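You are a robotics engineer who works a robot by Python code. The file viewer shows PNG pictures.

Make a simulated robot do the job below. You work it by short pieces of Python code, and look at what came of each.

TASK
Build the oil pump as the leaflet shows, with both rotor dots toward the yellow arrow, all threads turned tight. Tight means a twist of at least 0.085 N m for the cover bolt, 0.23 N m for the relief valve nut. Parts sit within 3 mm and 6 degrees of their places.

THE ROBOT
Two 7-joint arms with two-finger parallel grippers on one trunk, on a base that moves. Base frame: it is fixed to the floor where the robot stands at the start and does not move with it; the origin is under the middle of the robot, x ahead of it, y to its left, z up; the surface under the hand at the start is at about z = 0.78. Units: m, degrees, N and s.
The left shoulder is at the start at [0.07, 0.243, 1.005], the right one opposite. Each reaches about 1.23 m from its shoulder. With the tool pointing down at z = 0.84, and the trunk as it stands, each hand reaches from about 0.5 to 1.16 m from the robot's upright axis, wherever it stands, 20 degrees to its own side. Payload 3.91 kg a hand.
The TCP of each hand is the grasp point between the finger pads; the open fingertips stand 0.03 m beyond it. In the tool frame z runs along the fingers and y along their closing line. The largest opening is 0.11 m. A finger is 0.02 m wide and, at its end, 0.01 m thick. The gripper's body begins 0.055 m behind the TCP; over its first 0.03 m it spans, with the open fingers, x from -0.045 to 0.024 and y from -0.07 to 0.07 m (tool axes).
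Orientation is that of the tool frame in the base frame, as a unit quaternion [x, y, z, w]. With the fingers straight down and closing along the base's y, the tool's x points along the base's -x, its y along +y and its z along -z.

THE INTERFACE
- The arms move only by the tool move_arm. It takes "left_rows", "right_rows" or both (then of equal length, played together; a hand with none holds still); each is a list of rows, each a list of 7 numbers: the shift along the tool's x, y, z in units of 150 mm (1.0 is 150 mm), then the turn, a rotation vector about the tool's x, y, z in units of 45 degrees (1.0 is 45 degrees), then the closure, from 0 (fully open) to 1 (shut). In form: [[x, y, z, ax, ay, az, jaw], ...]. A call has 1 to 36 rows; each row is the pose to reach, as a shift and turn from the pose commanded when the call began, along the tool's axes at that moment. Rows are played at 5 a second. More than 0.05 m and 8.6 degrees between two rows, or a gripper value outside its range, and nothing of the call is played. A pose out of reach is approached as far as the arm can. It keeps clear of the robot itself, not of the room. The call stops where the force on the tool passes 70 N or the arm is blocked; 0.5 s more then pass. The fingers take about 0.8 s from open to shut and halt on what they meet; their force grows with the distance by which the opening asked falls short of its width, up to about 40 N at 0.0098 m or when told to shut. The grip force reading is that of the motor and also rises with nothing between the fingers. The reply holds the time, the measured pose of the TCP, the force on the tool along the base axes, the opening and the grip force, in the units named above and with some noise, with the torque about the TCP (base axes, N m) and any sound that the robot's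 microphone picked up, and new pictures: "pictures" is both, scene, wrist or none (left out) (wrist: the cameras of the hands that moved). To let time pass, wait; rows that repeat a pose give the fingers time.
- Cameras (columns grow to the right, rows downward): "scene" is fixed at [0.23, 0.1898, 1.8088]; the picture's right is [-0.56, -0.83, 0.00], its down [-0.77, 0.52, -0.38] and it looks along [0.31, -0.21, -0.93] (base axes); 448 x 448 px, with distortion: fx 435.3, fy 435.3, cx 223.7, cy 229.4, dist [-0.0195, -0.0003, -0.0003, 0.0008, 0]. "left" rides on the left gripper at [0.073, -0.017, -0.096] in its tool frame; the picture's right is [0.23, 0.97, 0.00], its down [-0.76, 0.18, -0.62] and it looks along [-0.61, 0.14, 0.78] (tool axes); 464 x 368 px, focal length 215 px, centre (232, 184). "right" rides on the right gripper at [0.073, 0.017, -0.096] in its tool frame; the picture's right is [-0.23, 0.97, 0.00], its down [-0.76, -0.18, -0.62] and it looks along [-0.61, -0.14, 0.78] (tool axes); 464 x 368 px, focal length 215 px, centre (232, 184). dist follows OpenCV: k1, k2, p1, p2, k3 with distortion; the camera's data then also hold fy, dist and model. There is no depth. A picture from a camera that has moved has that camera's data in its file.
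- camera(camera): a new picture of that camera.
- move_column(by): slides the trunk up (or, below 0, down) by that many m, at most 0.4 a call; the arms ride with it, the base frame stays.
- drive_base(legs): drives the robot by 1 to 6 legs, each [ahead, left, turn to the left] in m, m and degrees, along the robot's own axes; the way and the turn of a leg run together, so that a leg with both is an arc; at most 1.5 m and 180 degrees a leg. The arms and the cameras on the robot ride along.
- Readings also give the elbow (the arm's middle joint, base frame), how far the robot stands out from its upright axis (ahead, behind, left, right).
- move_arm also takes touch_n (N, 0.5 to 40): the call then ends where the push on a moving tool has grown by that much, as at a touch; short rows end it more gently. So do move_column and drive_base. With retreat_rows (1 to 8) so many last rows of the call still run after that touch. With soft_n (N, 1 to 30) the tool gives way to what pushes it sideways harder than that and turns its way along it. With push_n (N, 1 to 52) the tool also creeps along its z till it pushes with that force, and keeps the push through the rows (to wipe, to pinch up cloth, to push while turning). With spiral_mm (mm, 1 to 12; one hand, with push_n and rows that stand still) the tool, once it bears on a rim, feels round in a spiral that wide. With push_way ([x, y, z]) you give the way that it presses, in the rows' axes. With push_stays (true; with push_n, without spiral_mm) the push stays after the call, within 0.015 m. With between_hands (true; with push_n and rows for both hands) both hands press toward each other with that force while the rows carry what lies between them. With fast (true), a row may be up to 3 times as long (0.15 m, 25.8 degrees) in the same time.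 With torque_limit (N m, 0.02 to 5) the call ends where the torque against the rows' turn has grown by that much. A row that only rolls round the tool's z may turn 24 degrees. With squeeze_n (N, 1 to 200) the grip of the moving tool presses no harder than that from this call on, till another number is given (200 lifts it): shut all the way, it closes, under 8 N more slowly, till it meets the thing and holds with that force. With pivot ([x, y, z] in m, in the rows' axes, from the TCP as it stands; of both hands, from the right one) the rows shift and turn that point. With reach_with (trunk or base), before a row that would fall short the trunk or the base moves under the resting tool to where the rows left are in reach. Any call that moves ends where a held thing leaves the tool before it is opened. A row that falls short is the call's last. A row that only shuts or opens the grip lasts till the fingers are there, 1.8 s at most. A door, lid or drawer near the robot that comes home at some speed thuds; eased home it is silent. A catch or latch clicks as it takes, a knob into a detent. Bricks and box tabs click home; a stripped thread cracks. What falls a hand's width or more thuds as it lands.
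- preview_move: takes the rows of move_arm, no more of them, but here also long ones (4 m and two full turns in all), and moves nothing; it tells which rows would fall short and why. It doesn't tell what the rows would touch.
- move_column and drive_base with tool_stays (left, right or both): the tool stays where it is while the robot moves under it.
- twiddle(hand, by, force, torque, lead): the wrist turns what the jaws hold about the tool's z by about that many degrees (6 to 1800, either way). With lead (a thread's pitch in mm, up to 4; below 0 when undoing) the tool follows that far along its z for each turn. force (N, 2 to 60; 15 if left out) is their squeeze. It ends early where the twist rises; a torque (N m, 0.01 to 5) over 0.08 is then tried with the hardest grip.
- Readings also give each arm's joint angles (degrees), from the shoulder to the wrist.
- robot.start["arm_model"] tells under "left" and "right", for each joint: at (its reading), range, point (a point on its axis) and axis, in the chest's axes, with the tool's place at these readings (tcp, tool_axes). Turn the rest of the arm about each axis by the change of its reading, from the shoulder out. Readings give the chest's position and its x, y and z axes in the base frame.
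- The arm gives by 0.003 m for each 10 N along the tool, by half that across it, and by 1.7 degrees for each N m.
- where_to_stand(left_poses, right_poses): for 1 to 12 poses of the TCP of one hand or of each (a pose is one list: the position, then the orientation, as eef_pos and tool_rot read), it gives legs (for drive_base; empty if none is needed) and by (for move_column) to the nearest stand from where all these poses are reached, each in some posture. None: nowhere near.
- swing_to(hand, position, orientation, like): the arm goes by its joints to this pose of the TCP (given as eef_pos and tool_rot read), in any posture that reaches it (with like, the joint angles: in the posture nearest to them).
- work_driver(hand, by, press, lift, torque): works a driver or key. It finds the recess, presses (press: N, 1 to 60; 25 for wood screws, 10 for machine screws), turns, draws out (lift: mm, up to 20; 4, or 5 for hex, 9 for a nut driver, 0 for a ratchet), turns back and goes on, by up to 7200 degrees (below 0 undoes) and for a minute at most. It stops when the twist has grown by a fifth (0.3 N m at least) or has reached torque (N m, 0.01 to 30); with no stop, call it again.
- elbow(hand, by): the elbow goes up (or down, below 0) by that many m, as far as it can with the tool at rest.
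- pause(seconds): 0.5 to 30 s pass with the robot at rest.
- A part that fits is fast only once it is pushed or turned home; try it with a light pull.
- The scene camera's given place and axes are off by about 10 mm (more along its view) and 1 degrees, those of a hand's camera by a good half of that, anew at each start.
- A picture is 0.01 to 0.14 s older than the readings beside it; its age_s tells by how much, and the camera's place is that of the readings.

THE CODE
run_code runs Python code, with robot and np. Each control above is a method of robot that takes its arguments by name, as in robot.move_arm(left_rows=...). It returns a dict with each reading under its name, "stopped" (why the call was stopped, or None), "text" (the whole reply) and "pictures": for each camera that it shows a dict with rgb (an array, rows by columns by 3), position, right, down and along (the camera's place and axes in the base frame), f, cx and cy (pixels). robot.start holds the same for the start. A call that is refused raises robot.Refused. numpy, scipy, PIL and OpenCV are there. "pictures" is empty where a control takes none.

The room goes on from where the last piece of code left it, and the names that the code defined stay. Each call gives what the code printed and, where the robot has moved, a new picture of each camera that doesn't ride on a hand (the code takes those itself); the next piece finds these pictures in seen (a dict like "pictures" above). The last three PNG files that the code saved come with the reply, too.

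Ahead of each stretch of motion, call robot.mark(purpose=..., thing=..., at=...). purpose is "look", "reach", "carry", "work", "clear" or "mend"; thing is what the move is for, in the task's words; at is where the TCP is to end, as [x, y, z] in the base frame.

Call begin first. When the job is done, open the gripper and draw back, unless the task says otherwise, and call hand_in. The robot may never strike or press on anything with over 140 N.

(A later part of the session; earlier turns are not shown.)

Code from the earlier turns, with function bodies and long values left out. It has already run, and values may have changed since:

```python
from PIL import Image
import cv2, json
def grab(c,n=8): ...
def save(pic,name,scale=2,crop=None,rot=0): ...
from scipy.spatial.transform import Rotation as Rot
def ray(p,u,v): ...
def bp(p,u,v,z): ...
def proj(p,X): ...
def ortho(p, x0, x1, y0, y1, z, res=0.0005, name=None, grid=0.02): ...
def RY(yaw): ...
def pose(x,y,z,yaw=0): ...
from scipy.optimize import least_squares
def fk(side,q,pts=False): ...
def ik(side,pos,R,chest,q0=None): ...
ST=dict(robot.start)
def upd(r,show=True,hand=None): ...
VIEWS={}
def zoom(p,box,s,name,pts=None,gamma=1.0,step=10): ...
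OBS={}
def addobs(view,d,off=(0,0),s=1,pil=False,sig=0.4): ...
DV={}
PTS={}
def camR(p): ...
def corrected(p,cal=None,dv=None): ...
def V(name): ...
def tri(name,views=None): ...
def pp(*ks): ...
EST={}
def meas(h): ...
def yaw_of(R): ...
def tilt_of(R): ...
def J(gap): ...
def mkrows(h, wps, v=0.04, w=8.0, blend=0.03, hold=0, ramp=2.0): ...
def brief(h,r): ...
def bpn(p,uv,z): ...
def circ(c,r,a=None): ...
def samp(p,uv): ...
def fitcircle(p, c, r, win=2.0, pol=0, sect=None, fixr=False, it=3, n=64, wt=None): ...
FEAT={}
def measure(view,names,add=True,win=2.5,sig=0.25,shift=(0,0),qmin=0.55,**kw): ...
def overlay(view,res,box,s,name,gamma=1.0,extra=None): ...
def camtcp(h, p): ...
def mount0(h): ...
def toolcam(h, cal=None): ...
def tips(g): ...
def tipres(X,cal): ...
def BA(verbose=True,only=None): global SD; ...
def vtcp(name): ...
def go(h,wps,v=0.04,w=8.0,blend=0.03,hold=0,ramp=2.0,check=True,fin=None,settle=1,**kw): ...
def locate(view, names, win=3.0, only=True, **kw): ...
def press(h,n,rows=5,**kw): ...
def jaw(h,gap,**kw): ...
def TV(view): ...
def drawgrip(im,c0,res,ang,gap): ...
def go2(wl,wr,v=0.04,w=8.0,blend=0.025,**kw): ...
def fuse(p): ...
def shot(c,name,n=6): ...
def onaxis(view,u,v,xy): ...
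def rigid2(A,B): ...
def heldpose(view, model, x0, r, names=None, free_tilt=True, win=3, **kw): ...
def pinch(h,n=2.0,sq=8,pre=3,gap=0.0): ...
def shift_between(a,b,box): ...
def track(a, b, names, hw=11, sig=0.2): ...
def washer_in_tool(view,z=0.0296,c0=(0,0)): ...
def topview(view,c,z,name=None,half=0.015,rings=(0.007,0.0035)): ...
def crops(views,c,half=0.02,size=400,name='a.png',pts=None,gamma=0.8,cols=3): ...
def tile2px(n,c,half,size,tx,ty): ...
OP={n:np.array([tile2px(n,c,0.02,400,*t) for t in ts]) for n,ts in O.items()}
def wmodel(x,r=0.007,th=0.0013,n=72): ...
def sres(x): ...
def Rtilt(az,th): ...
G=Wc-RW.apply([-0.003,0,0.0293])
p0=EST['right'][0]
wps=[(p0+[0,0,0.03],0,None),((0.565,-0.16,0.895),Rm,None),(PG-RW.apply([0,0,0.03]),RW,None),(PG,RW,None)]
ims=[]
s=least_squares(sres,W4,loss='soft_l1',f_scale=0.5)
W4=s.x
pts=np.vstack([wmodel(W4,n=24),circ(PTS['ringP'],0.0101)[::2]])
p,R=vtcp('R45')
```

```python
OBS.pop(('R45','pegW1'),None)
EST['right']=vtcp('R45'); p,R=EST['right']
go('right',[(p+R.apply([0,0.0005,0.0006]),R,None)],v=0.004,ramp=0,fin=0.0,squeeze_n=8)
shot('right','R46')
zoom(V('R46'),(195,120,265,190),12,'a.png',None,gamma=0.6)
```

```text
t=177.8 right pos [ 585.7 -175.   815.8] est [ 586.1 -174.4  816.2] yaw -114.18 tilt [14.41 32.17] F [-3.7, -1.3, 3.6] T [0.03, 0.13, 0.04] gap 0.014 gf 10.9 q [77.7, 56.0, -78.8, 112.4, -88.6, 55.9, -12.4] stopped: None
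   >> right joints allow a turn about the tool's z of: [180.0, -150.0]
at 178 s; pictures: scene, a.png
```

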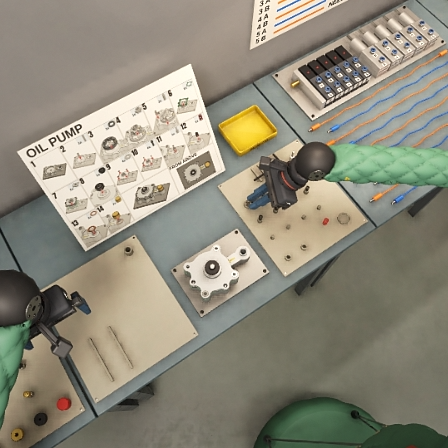

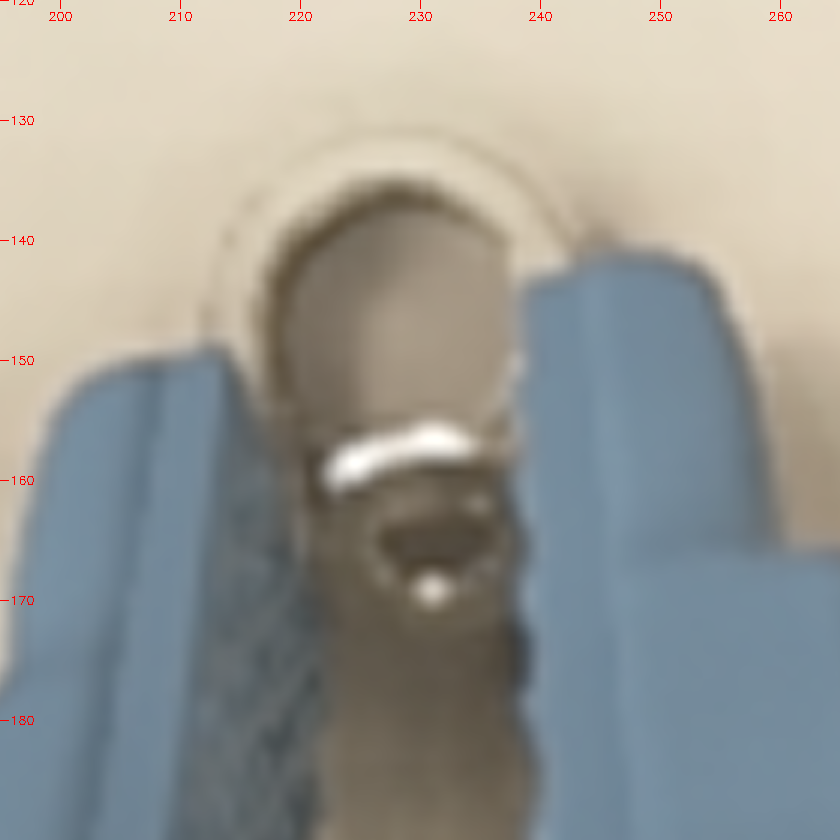

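```python
p,R=EST['right']
robot.mark(purpose='carry',thing='washer',at=[0.5259,0.0741,0.8675])
go('right',[(p+R.apply([0.001,0,-0.016]),R,None)],v=0.005,ramp=2)
shot('right','R47')
zoom(V('R47'),(195,120,265,190),12,'a.png',None,gamma=0.6)
```

```text
t=179.5 right pos [ 584.6 -181.4  827.6] est [ 582.4 -182.6  829.5] yaw -114.29 tilt [14.44 32.17] F [0.1, -0.2, -0.2] T [-0.03, 0.0, -0.04] gap 0.0139 gf 10.4 q [78.2, 56.9, -78.1, 112.9, -87.7, 56.8, -12.7] stopped: None
   >> right joints allow a turn about the tool's z of: [180.0, -150.0]
at 179 s; pictures: scene, a.png
```

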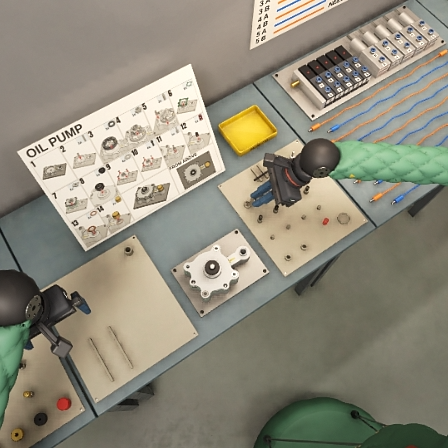

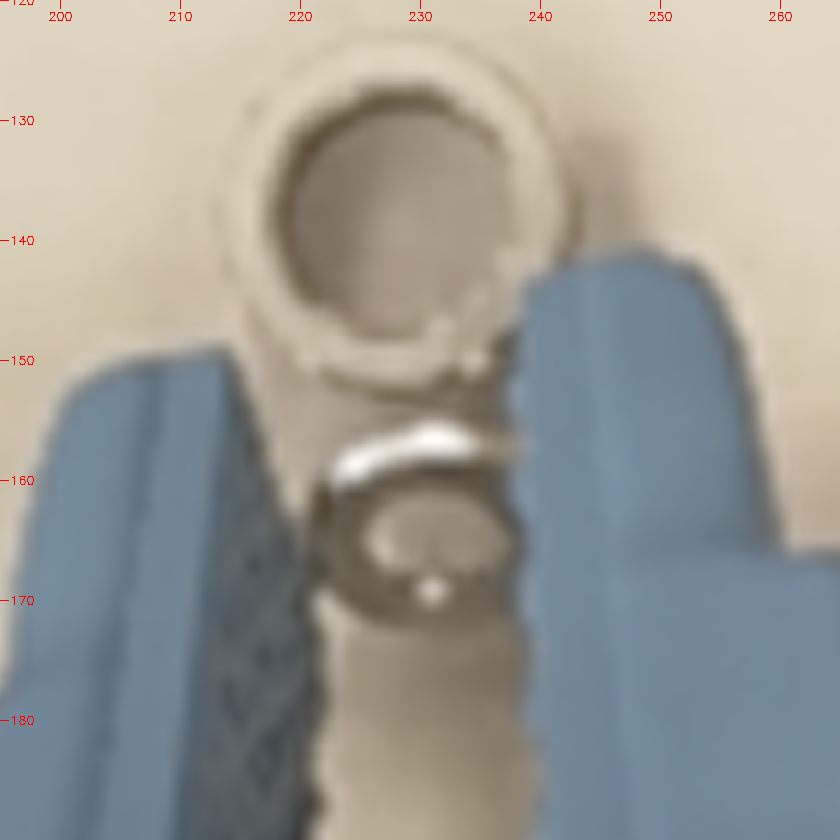

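```python
tv=TV('R47'); 
for z in (0.0285,0.029,0.0295): print(np.round(bp(tv,231.3,164.8,z)*1e3,2))
wo=bp(tv,231.3,164.8,0.029); wo[1]=0
Rk=RY(-110); T=np.array([*PTS['kFL'][:2],0.8665])-np.r_[Rk.apply(wo)[:2],0]; print(T)
go('right',[((0.575,-0.165,0.885),Rtilt(67,24),None),((T[0]+0.004,T[1]-0.01,0.898),Rk,None),((T[0],T[1],0.874),Rk,None)],v=0.035,w=6,hold=1)
shot('right','R48'); locate('R48',['kDL','kDN','fsFL','fsNL','hValve','fsFR'])
zoom(V('R48'),(195,120,265,190),12,'a.png',proj(V('R48'),PTS['kFL']),gamma=0.6)
zoom(V('R48'),(0,0,464,260),2.4,'b.png',proj(V('R48'),np.array([PTS[k] for k in ['kDL','kDN','fsFL','fsNL','hValve','fsFR','kFR','kNR','kNL']])),step=20)
```

```text
[-3.98  0.01 28.5 ]
[-4.3  -0.07 29.  ]
[-4.63 -0.15 29.5 ]
[0.5273 0.0784 0.8665]
t=182.1 right pos [528.5  79.9 873.4] est [527.3  78.4 874. ] yaw -110.04 tilt [-0.13  0.19] F [-0.2, -0.1, -0.7] T [-0.01, -0.01, -0.01] gap 0.0139 gf 10.2 q [93.7, 22.0, -88.3, 103.2, -86.3, 91.8, 11.2] stopped: None
   >> right joints allow a turn about the tool's z of: [160.0, -180.0]
kDL       c [487.75  83.64 836.4 ] r 4.58 dpx [-0.16 -0.09] q 0.78 mad 0.23 
kDN       c [441.19  25.11 836.44] r 7.31 dpx [2.18 0.36] q 0.16 mad 0.08 REJ
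fsFL      c [548.32 100.54 792.1 ] r 4.23 dpx [-0.01  0.07] q 0.98 mad 0.10 
fsNL      c [426.81 100.62 792.1 ] r 4.69 dpx [ 0.16 -0.08] q 0.61 mad 0.30 
hValve none
fsFR      c [547.72 -81.22 792.08] r 5.19 dpx [-0.34  0.07] q 0.59 mad 0.23 
cost obs 167.0 (n 1098) extra 25.0 prior 66.3
scene [ 1.67 -9.25  0.72 -0.21  0.77 -0.27] +- [2.42 2.82 0.89 0.15 0.13 0.05]
left [-6.75 -0.66 -6.52 -0.55 -0.39 -0.03] +- [0.18 0.34 0.44 0.07 0.05 0.04]
right [ 1.5  -4.38  6.76 -0.29 -0.06  0.36] +- [0.13 0.3  0.42 0.05 0.04 0.03]
R48 4 rms 0.19 worst fsFR [ 0.28 -0.05] [ 1.37 -1.29  1.31 -0.04 -0.01  0.07]
vision tcp [529.35  78.45 875.13] yaw -109.98 tilt [-0.09  0.1 ]  minus est [2.07 0.08 1.13]
at 182 s; pictures: scene, a.png, b.png
```

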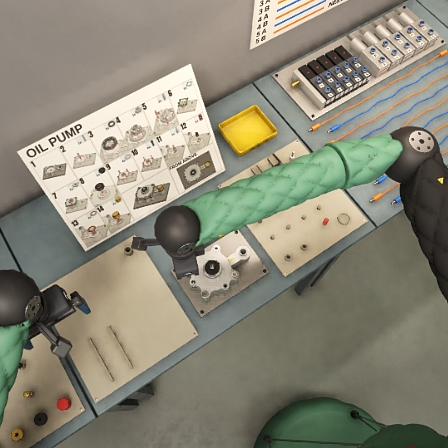

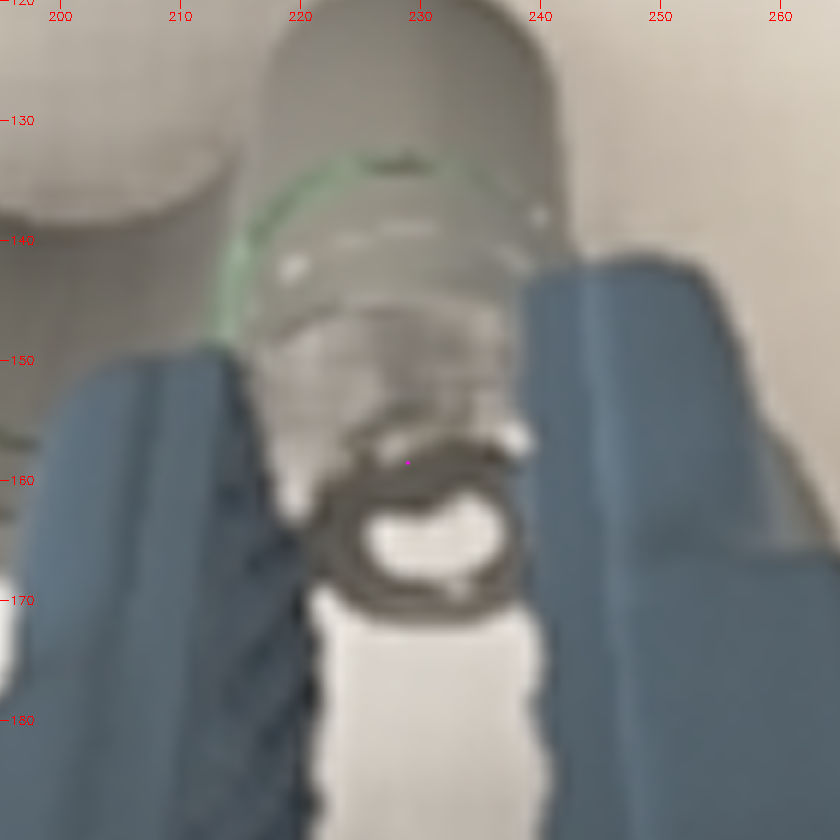

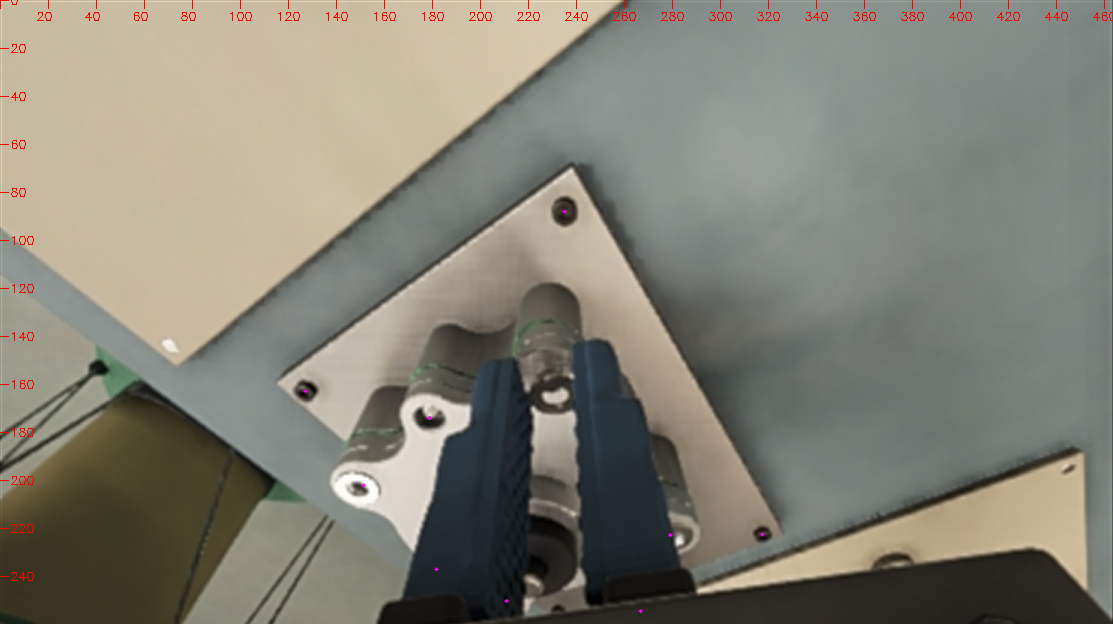

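```python
EST['right']=vtcp('R48')
go('right',[((T[0],T[1],0.871),Rk,None),((T[0],T[1],0.8645),Rk,None)],v=0.002,ramp=0,touch_n=1.5)
shot('right','R49'); locate('R49',['kDL','fsFL','fsNL','fsFR'])
p,R=vtcp('R49'); print(np.round((p+R.apply(wo))*1e3,2)); pp('kFL')
zoom(V('R49'),(205,140,255,190),16,'a.png',proj(V('R49'),np.vstack([circ(PTS['kFL']+[0,0,0.0014],0.007),circ(PTS['kFL']+[0,0,0.0014],0.0035)])),gamma=0.6)
```

```text
t=183.7 right pos [527.6  79.7 868.3] est [527.6  79.7 868.3] yaw -109.95 tilt [-0.13  0.19] F [-0.6, 0.2, -0.3] T [0.01, -0.01, -0.02] gap 0.0139 gf 10.5 q [93.4, 22.0, -88.6, 103.4, -86.7, 91.5, 11.3] stopped: stopped in row 6 (right hand): the force on the tool changed by as much as was asked; the commanded pose now lies on the row's line, as far along as the tool got
   >> right joints allow a turn about the tool's z of: [160.0, -180.0]
   >> stopped in row 6 (right hand): the force on the tool changed by as much as was asked; the commanded pose now lies on the row's line, as far along as the tool got
kDL       c [487.73  83.38 836.44] r 4.72 dpx [0.09 0.14] q 0.66 mad 0.20 
fsFL      c [548.29 100.57 792.12] r 4.25 dpx [-0.03  0.05] q 1.00 mad 0.09 
fsNL      c [426.69 100.85 792.11] r 4.64 dpx [-0.1  -0.19] q 0.56 mad 0.27 
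fsFR      c [549.28 -80.56 792.1 ] r 5.53 dpx [ 0.8  -0.72] q 0.58 mad 0.24 
cost obs 170.7 (n 1106) extra 25.1 prior 66.9
scene [ 1.65 -9.03  0.73 -0.2   0.78 -0.27] +- [2.42 2.81 0.89 0.15 0.13 0.05]
left [-6.73 -0.69 -6.53 -0.56 -0.39 -0.04] +- [0.18 0.34 0.44 0.07 0.05 0.04]
right [ 1.51 -4.42  6.75 -0.31 -0.07  0.36] +- [0.13 0.3  0.42 0.05 0.04 0.03]
R49 4 rms 0.39 worst fsFR [-0.44  0.5 ] [ 0.35 -0.28 -0.19 -0.04 -0.01 -0.04]
vision tcp [527.2   79.47 867.06] yaw -109.99 tilt [-0.1   0.17]  minus est [-0.4  -0.23 -1.24]
[525.68  75.51 838.05]
kFL [525.7  74.4 836.6] [0.2 0.2 0.5]
at 184 s; pictures: scene, a.png
```

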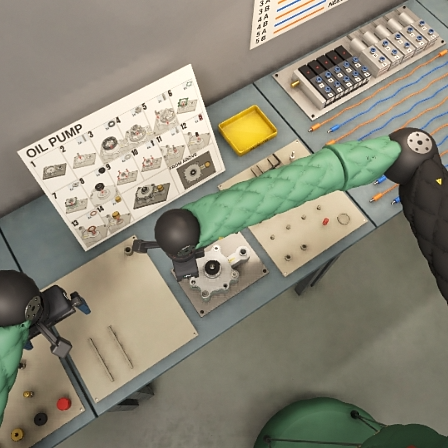

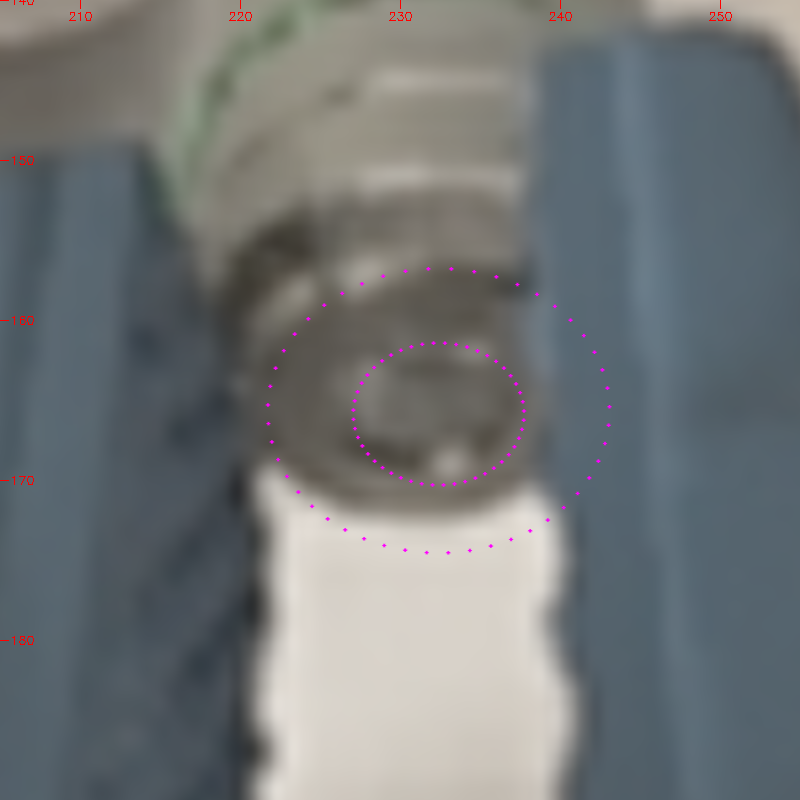

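```python
p,R=vtcp('R49'); EST['right']=(p,R)
go('right',[(p+R.apply([-0.0016,0.0003,0.0007]),R,None)],v=0.002,ramp=0,hold=1)
shot('right','R50'); locate('R50',['kDL','fsFL','fsNL'])
p,R=vtcp('R50'); print(np.round((p+R.apply(wo))*1e3,2)); pp('kFL')
zoom(V('R50'),(205,140,255,190),16,'a.png',proj(V('R50'),np.vstack([circ(PTS['kFL']+[0,0,0.0014],0.007),circ(PTS['kFL']+[0,0,0.0014],0.0035)])),gamma=0.6)
```

```text
t=184.3 right pos [525.5  78.2 867.9] est [526.9  77.9 866.4] yaw -109.95 tilt [-0.13  0.19] F [0.2, 1.1, 1.0] T [0.04, -0.03, -0.02] gap 0.0139 gf 10.6 q [93.3, 22.2, -88.6, 103.6, -86.8, 91.5, 11.3] stopped: None
   >> right joints allow a turn about the tool's z of: [160.0, -180.0]
kDL       c [487.63  83.63 836.5 ] r 4.58 dpx [-0.21 -0.04] q 0.70 mad 0.20 
fsFL      c [548.29 100.67 792.16] r 4.27 dpx [-0.06 -0.11] q 1.00 mad 0.09 
fsNL      c [426.62 100.28 792.15] r 4.98 dpx [0.34 0.27] q 0.61 mad 0.12 
cost obs 172.3 (n 1112) extra 25.3 prior 67.7
scene [ 1.67 -8.98  0.72 -0.2   0.77 -0.27] +- [2.42 2.81 0.89 0.15 0.13 0.05]
left [-6.73 -0.69 -6.56 -0.56 -0.39 -0.04] +- [0.18 0.34 0.44 0.07 0.05 0.04]
right [ 1.52 -4.42  6.72 -0.31 -0.07  0.36] +- [0.13 0.3  0.42 0.05 0.04 0.03]
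R50 3 rms 0.28 worst fsNL [-0.32 -0.27] [ 0.74 -0.12 -0.06  0.01 -0.02 -0.04]
vision tcp [526.31  78.1  867.47] yaw -109.98 tilt [-0.06  0.25]  minus est [-0.62  0.24  1.11]
[524.81  74.18 838.45]
kFL [525.7  74.4 836.6] [0.2 0.2 0.5]
at 184 s; pictures: scene, a.png
```

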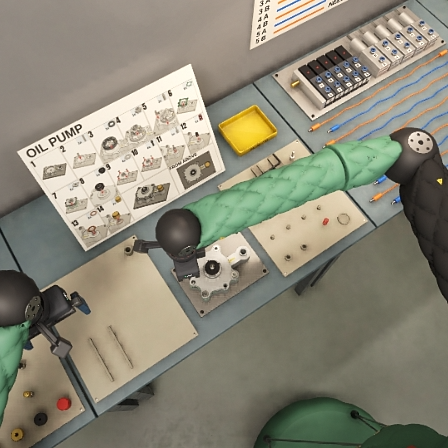

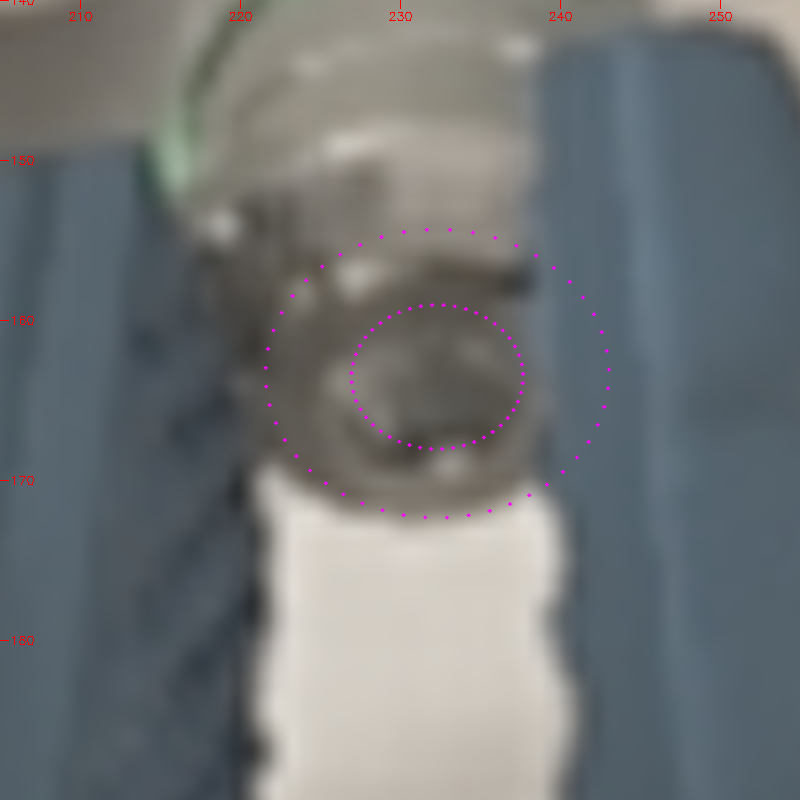

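```python
EST['right']=vtcp('R50'); p,R=EST['right']
robot.mark(purpose='clear',thing='washer',at=[float(p[0]),float(p[1]),0.885])
jaw('right',0.024)
go('right',[((p[0],p[1],0.885),R,None)],v=0.015,ramp=1)
shot('right','R51'); locate('R51',['kDL','fsFL','fsNL'])
a=[topview('R51',PTS[k],0.838) for k in ('kFL','kNL','kFR')]
Image.fromarray(np.hstack(a)).save('a.png')
zoom(V('R51'),(100,100,340,260),4,'b.png',None,step=20)
```

```text
t=185.1 right pos [525.9  78.1 867.8] est [526.3  78.1 867.5] yaw -109.95 tilt [-0.07  0.09] F [-1.1, 0.5, 2.0] T [0.0, 0.04, 0.02] gap 0.0243 gf 0.4 q [93.3, 22.2, -88.6, 103.5, -86.7, 91.6, 11.2] stopped: None
   >> right joints allow a turn about the tool's z of: [160.0, -180.0]
t=186.0 right pos [526.6  77.7 883.4] est [526.3  78.1 885. ] yaw -109.95 tilt [-0.07  0.09] F [-0.4, 0.7, 0.5] T [-0.02, -0.02, -0.01] gap 0.0243 gf 0.1 q [94.2, 22.2, -87.8, 103.5, -85.7, 92.4, 11.3] stopped: None
   >> right joints allow a turn about the tool's z of: [160.0, -180.0]
kDL       c [487.63  83.46 836.52] r 4.55 dpx [-0.    0.11] q 0.66 mad 0.19 
fsFL      c [548.36 100.56 792.15] r 4.22 dpx [ 0.09 -0.02] q 0.95 mad 0.10 
fsNL      c [426.67 100.74 792.14] r 4.66 dpx [-0.01 -0.1 ] q 0.69 mad 0.21 
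cost obs 172.7 (n 1118) extra 25.3 prior 68.0
scene [ 1.67 -8.97  0.72 -0.2   0.77 -0.27] +- [2.42 2.81 0.89 0.15 0.13 0.05]
left [-6.73 -0.69 -6.56 -0.56 -0.39 -0.04] +- [0.18 0.34 0.44 0.07 0.05 0.04]
right [ 1.52 -4.42  6.73 -0.31 -0.07  0.36] +- [0.13 0.3  0.42 0.05 0.04 0.03]
R51 3 rms 0.11 worst kDL [ 0.06 -0.11] [ 0.11 -0.39 -0.4  -0.01  0.    0.02]
vision tcp [526.21  77.4  882.6 ] yaw -109.96 tilt [-0.12  0.11]  minus est [-0.11 -0.7  -2.4 ]
at 186 s; pictures: scene, a.png, b.png
```

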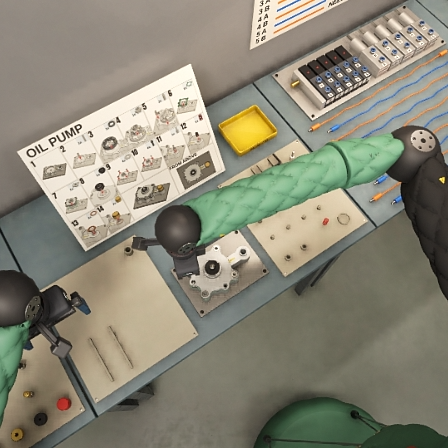

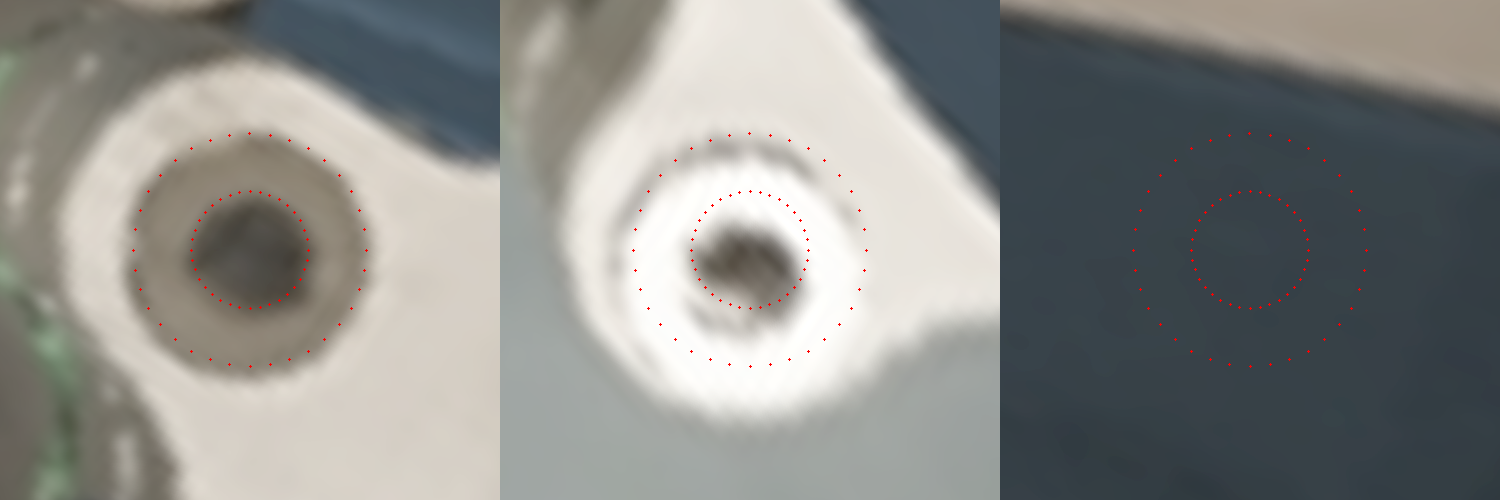

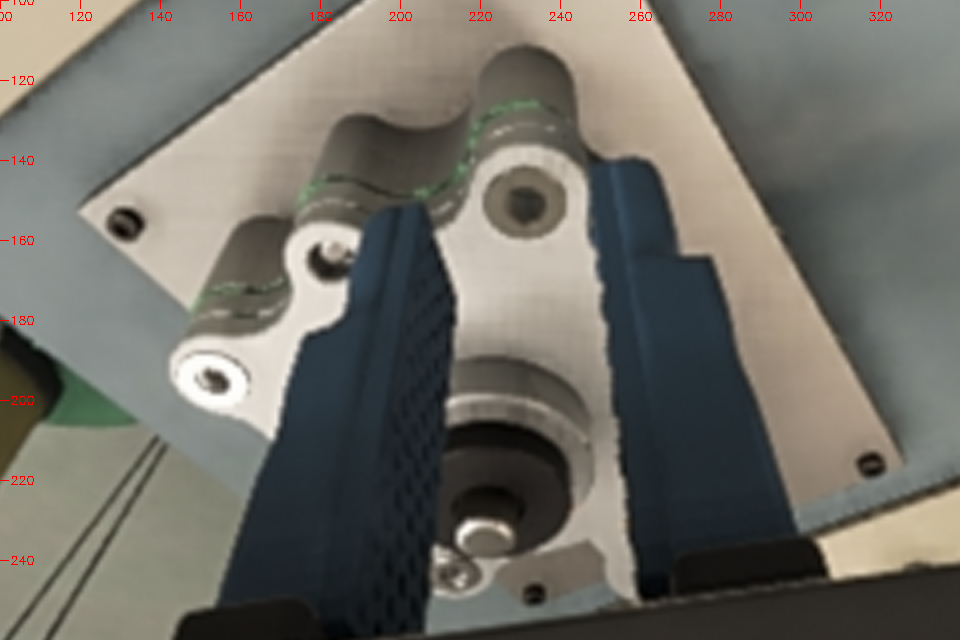

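```python
def best(c,vmax=368,n=9):
    cand=[]
    for nm,v in VIEWS.items():
        if v['cam']=='scene': continue
        p=V(nm); uv=proj(p,c)[0]; zc=(c-p['position'])@p['along']
        if zc>0 and 10<uv[0]<454 and 10<uv[1]<vmax: cand.append((round(zc*1e3),nm,np.round(uv).tolist(),np.round((p['position']-c)*1e3).tolist(), nm in DV))
    cand.sort(key=lambda a:a[0])
    for a in cand[:n]: print(a)
    return [a[1] for a in cand[:n]]
cb=PTS['b1']-[0,0,0.012]
vs=best(cb,235,12)
crops(vs[:9],cb,0.025,400)
print([k for k in VIEWS if VIEWS[k]['cam']=='scene'])
import glob; print(glob.glob('*.png'))
```

```text
(136, 'R46', [154.0, 196.0], [62.0, -30.0, 128.0], False)
(137, 'R45', [155.0, 195.0], [62.0, -29.0, 128.0], True)
(144, 'R44', [159.0, 186.0], [60.0, -35.0, 135.0], True)
(148, 'R47', [159.0, 184.0], [60.0, -37.0, 139.0], False)
(155, 'R10', [403.0, 197.0], [-162.0, 10.0, 115.0], True)
(172, 'R21', [299.0, 232.0], [-147.0, -21.0, 110.0], True)
(173, 'R9', [387.0, 177.0], [-163.0, 10.0, 138.0], True)
(175, 'L16', [10.0, 140.0], [-128.0, 153.0, 157.0], True)
(186, 'L20', [13.0, 141.0], [-129.0, 165.0, 167.0], True)
(187, 'R20', [295.0, 213.0], [-147.0, -21.0, 129.0], True)
(188, 'L26', [25.0, 143.0], [-129.0, 157.0, 168.0], True)
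(188, 'L27', [26.0, 143.0], [-130.0, 157.0, 167.0], True)
['S0', 'S1', 'S2', 'S3', 'S4', 'S5']
['a.png', 'c.png', 'scene.png', 'left.png', 'b.png', 'right.png']
at 186 s; pictures: a.png
```

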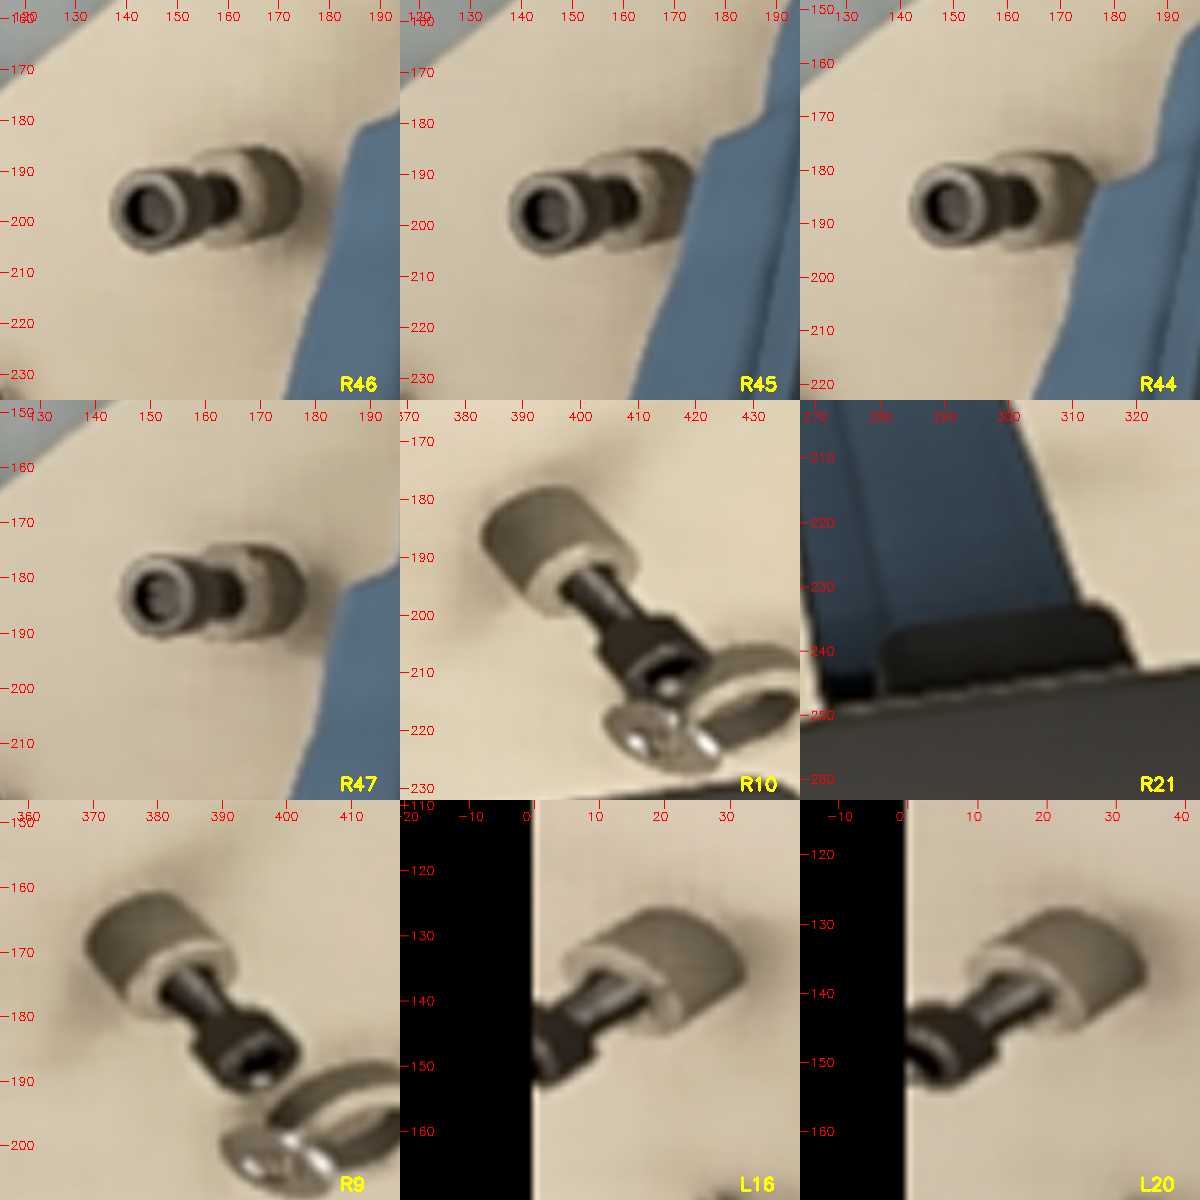

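```python
b=PTS['b1']; 
def cyl(c,r,z0,z1,n=24): 
    a=np.linspace(0,2*np.pi,n,endpoint=False); return np.vstack([circ([c[0],c[1],z],r,a) for z in (z0,z1)])
pts=np.vstack([cyl(b,0.005,b[2],b[2]-0.006),cyl(b,0.003,b[2]-0.006,0.7957,12),cyl(b,0.0065,0.7957,0.7847)])
crops(['R10','R9','R45'],cb,0.022,480,pts=pts,gamma=0.6)
S=VIEWS['S0']; print(S['rgb'].shape)
cl=bp(V('S0'),120,155,0.80); print(cl)
best(cl,240,8)
zoom(V('S0'),(10,55,235,255),5,'b.png',step=50)
```

```text
(448, 448, 3)
[0.9012 0.0548 0.8   ]
(364, 'L0', [49.0, 117.0], [-207.0, 273.0, 353.0], True)
(437, 'R0', [439.0, 147.0], [-308.0, -359.0, 386.0], True)
(438, 'L2', [151.0, 198.0], [-328.0, 96.0, 321.0], True)
(475, 'L1', [74.0, 193.0], [-386.0, 272.0, 354.0], True)
(548, 'R1', [414.0, 207.0], [-488.0, -360.0, 387.0], True)
at 186 s; pictures: a.png, b.png
```

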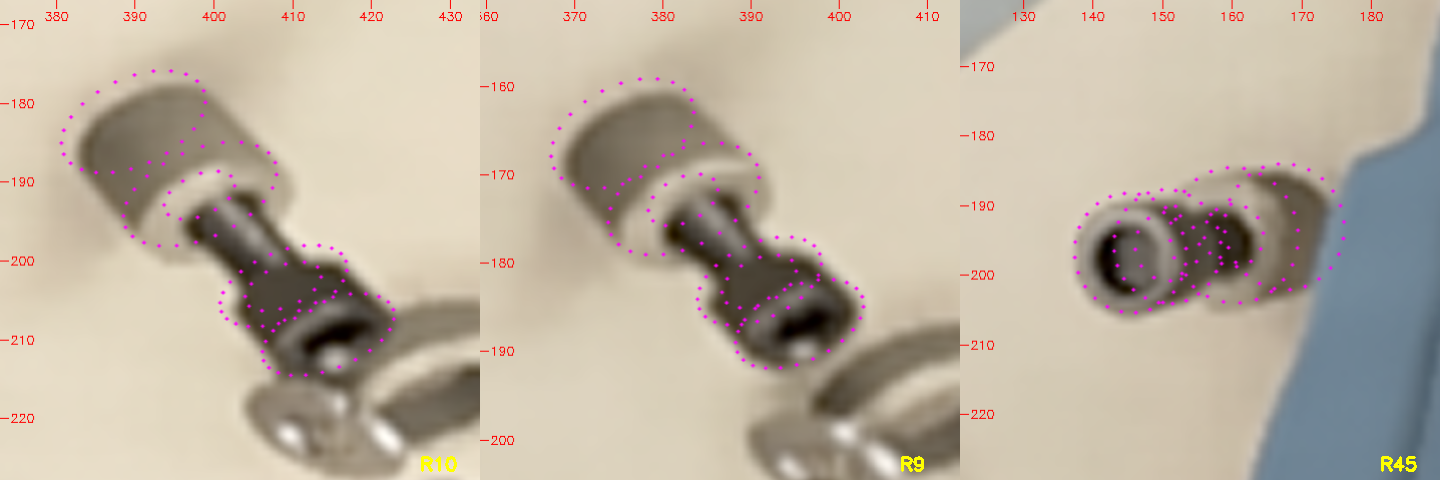

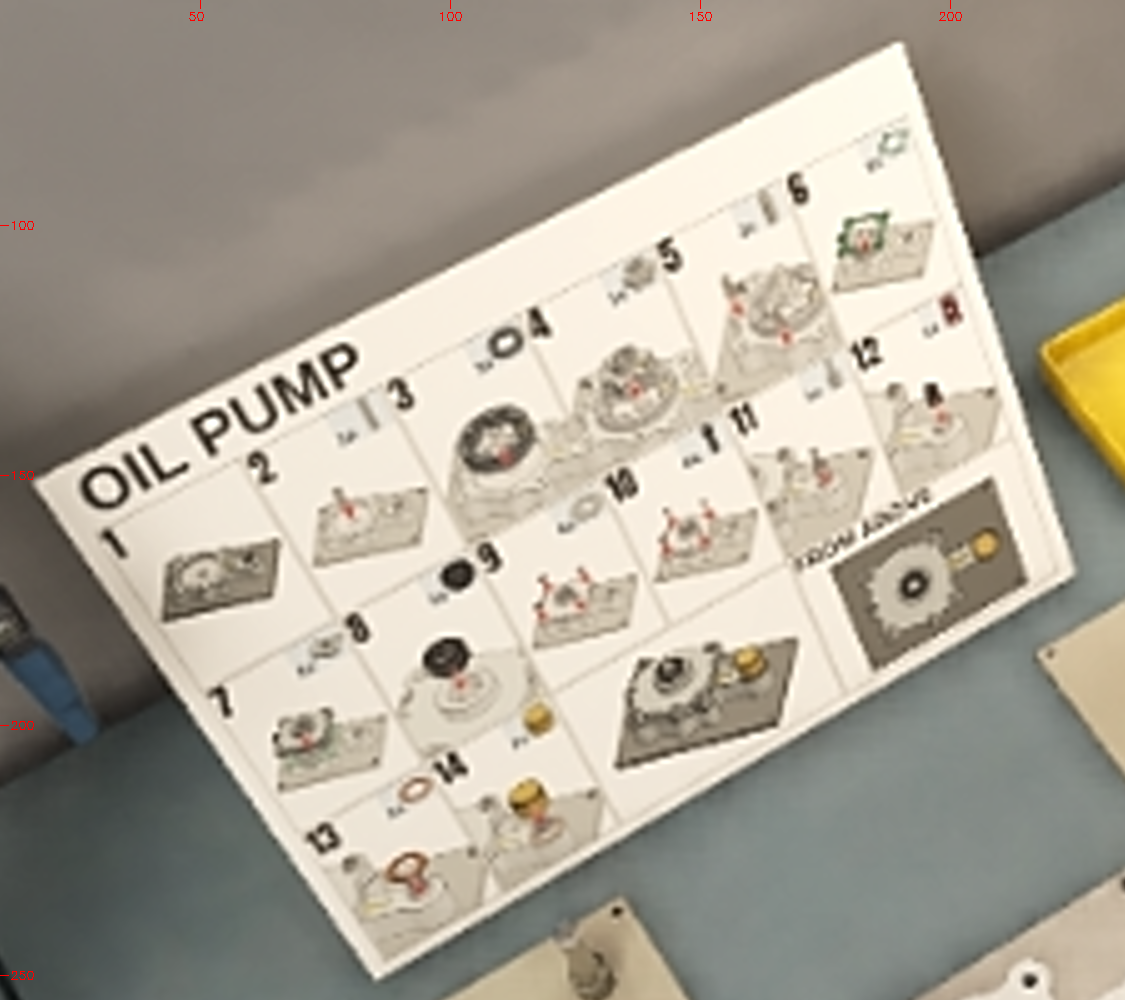

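```python
EST['right']=vtcp('R51'); EST['right']=(np.array([0.5262,0.0776,0.8845]),RY(-110))
b=PTS['b1']; print(b)
robot.mark(purpose='reach',thing='cover bolt',at=[float(b[0]),float(b[1]),0.841])
go('right',[((0.530,0.06,0.900),-107,None),((b[0],b[1]+0.01,0.890),-90,None),((b[0],b[1],0.850),-90,0.022)],v=0.04,hold=1)
shot('right','R52')
names=['b1','b2','b3','pegW1','pegS','ringP','fsFR','fsNR','hValve','dh1','cu','tR_FL','kFR','kNR','keyEnd']
zoom(V('R52'),(0,0,464,260),2.6,'b.png',proj(V('R52'),np.array([PTS[k] for k in names])),step=20)
zoom(V('R52'),(200,120,260,180),14,'a.png',proj(V('R52'),circ(b,0.0043)[::2]),gamma=0.6)
```

```text
[ 0.5415 -0.15    0.8141]
t=189.0 right pos [ 542.3 -151.   849.8] est [ 541.5 -150.   850. ] yaw -90.16 tilt [-0.16  0.16] F [-0.9, -0.8, 0.5] T [0.04, 0.01, -0.01] gap 0.0238 gf 0.1 q [91.9, 44.5, -88.2, 111.5, -87.9, 92.0, -23.0] stopped: None
   >> right joints allow a turn about the tool's z of: [190.0, -140.0]
at 189 s; pictures: scene, b.png, a.png
```

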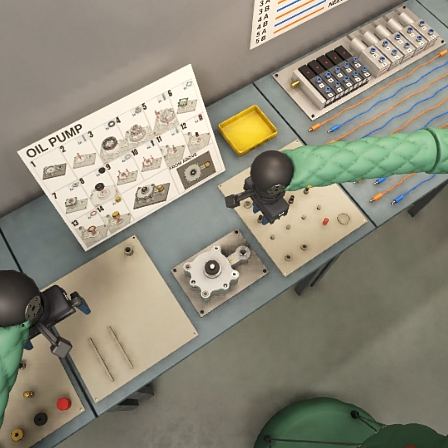

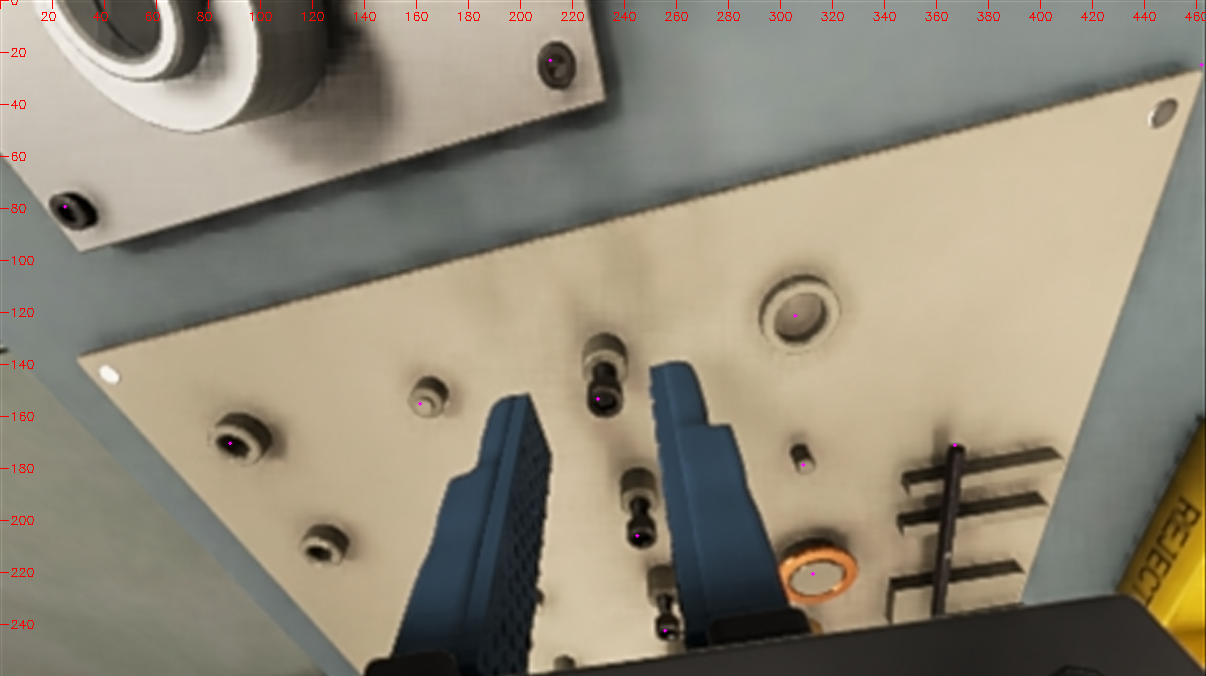

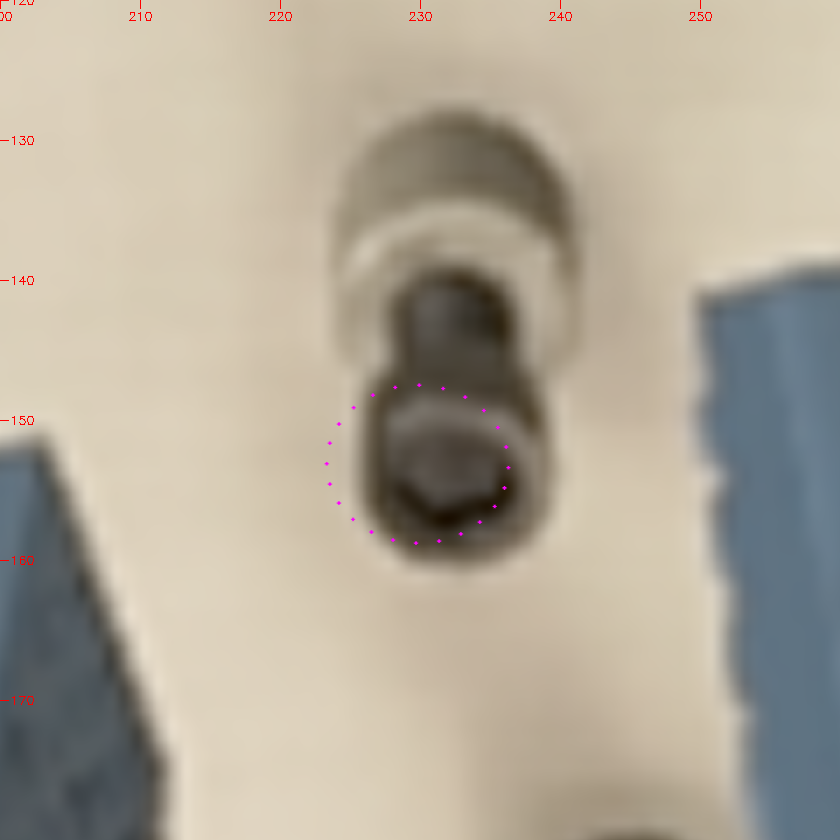

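```python
def tiles(view,names,hw=11,s=14,name='b.png',cols=4,gamma=0.7):
    ims=[]
    for k in names:
        uv=proj(V(view),PTS[k])[0]; o=zoom(V(view),(uv[0]-hw,uv[1]-hw,uv[0]+hw+1,uv[1]+hw+1),s,None,uv,gamma,step=5)[:2*hw*s,:2*hw*s].copy()
        cv2.putText(o,k,(5,2*hw*s-8),0,0.6,(0,0,255),2); ims.append(o)
    while len(ims)%cols: ims.append(np.zeros_like(ims[0]))
    Image.fromarray(np.vstack([np.hstack(ims[i:i+cols]) for i in range(0,len(ims),cols)])).save(name)
addobs('R52',{'b1':(232.6,154.5)},sig=0.4)
addobs('R52',{'tR_NL':(77,356),'pegW1':(427,404),'fsFR':(557,64),'fsNR':(73,211),'b2':(641,537)},(0,0),2.6,sig=0.7)
BA(False)
FEAT['ringP']={'r':0.0073,'pol':0}
locate('R52',['ringP'],win=2)
tiles('R52',['b1','b2','b3','pegW1','pegS','dh1','dh2','tR_NL','tR_FL','fsFR','fsNR','keyEnd'])
```

```text
ringP     c [ 596.57 -150.24  791.62] r 7.10 dpx [-0.02  0.  ] q 0.83 mad 0.11 
cost obs 174.4 (n 1132) extra 25.0 prior 70.8
scene [ 1.62 -8.94  0.61 -0.19  0.78 -0.28] +- [2.41 2.8  0.88 0.15 0.13 0.05]
left [-6.74 -0.67 -6.58 -0.56 -0.39 -0.04] +- [0.18 0.34 0.44 0.07 0.05 0.04]
right [ 1.5  -4.41  6.71 -0.31 -0.06  0.36] +- [0.13 0.3  0.42 0.05 0.04 0.03]
R52 7 rms 0.38 worst pegW1 [-0.46  0.5 ] [-1.13  1.03  0.06  0.02  0.03 -0.03]
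vision tcp [ 540.24 -149.68  849.65] yaw -90.21 tilt [-0.19  0.23]  minus est [-1.25  0.32 -0.35]
at 189 s; pictures: b.png
```

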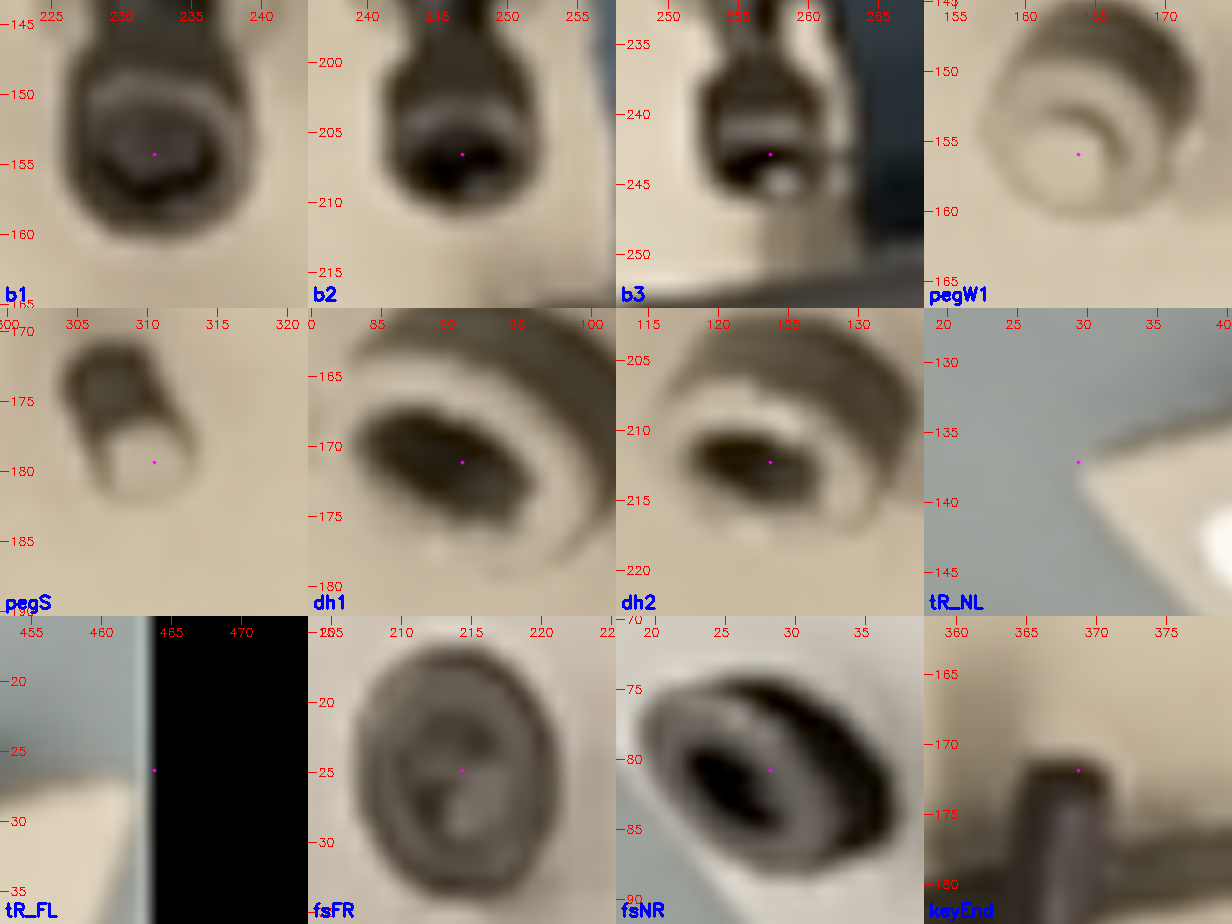

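```python
addobs('R52',{'dh1':(89.5,171.6),'dh2':(122.7,212.4),'pegS':(310.0,179.3),'tR_FL':(462.4,26.5),'b3':(257.0,243.0)},sig=0.5); BA(only=['R52']); pp('b1','b2','b3','b4')
EST['right']=vtcp('R52'); b=PTS['b1']; print(EST['right'][0])
go('right',[((b[0],b[1],0.847),-90,None),((b[0],b[1],b[2]+0.0268),-90,None)],v=0.004,ramp=1,fin=0.0,squeeze_n=15)
shot('right','R53')
tv=TV('R53')
def boltmodel(x=0,y=0,zt=0.0268,L=0.024,rx=0,ry=0):
    a=np.linspace(0,2*np.pi,24,endpoint=False); R=Rot.from_euler('xy',[rx,ry],degrees=True)
    return R.apply(np.vstack([circ([0,0,0],0.00435,a),circ([0,0,0.005],0.00435,a),circ([0,0,0.005+L],0.0025,a[::2])]))+[x,y,zt]
zoom(V('R53'),(200,120,260,180),14,'a.png',proj(tv,boltmodel()),gamma=0.6)
```

```text
cost obs 178.2 (n 1142) extra 25.0 prior 70.0
scene [ 1.49 -9.18  0.58 -0.21  0.78 -0.28] +- [2.41 2.8  0.88 0.15 0.13 0.05]
left [-6.74 -0.66 -6.58 -0.55 -0.39 -0.04] +- [0.18 0.34 0.44 0.07 0.05 0.04]
right [ 1.5  -4.37  6.71 -0.3  -0.06  0.36] +- [0.12 0.3  0.42 0.04 0.04 0.03]
R52 12 rms 0.45 worst pegW1 [-0.63  0.52] [-1.09  0.97  0.13  0.03 -0.   -0.01]
b1 [ 541.7 -150.2  814.1] [0.2 0.2 0.5]
b2 [ 541.6 -200.2  814.1] [0.3 0.2 0.5]
b3 [ 541.8 -249.8  814.1] [0.3 0.2 0.5]
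b4 [ 541.9 -300.1  814.1] [0.3 0.4 0.5]
[ 0.5404 -0.1497  0.8497]
t=191.4 right pos [ 542.6 -150.3  841.4] est [ 541.7 -150.2  840.9] yaw -90.00 tilt [ 0.   -0.16] F [-0.1, -0.5, -0.1] T [-0.03, 0.0, 0.0] gap 0.0087 gf 24.4 q [91.4, 44.4, -88.5, 111.3, -88.7, 91.8, -23.0] stopped: None
   >> right joints allow a turn about the tool's z of: [190.0, -140.0]
at 191 s; pictures: scene, a.png
```

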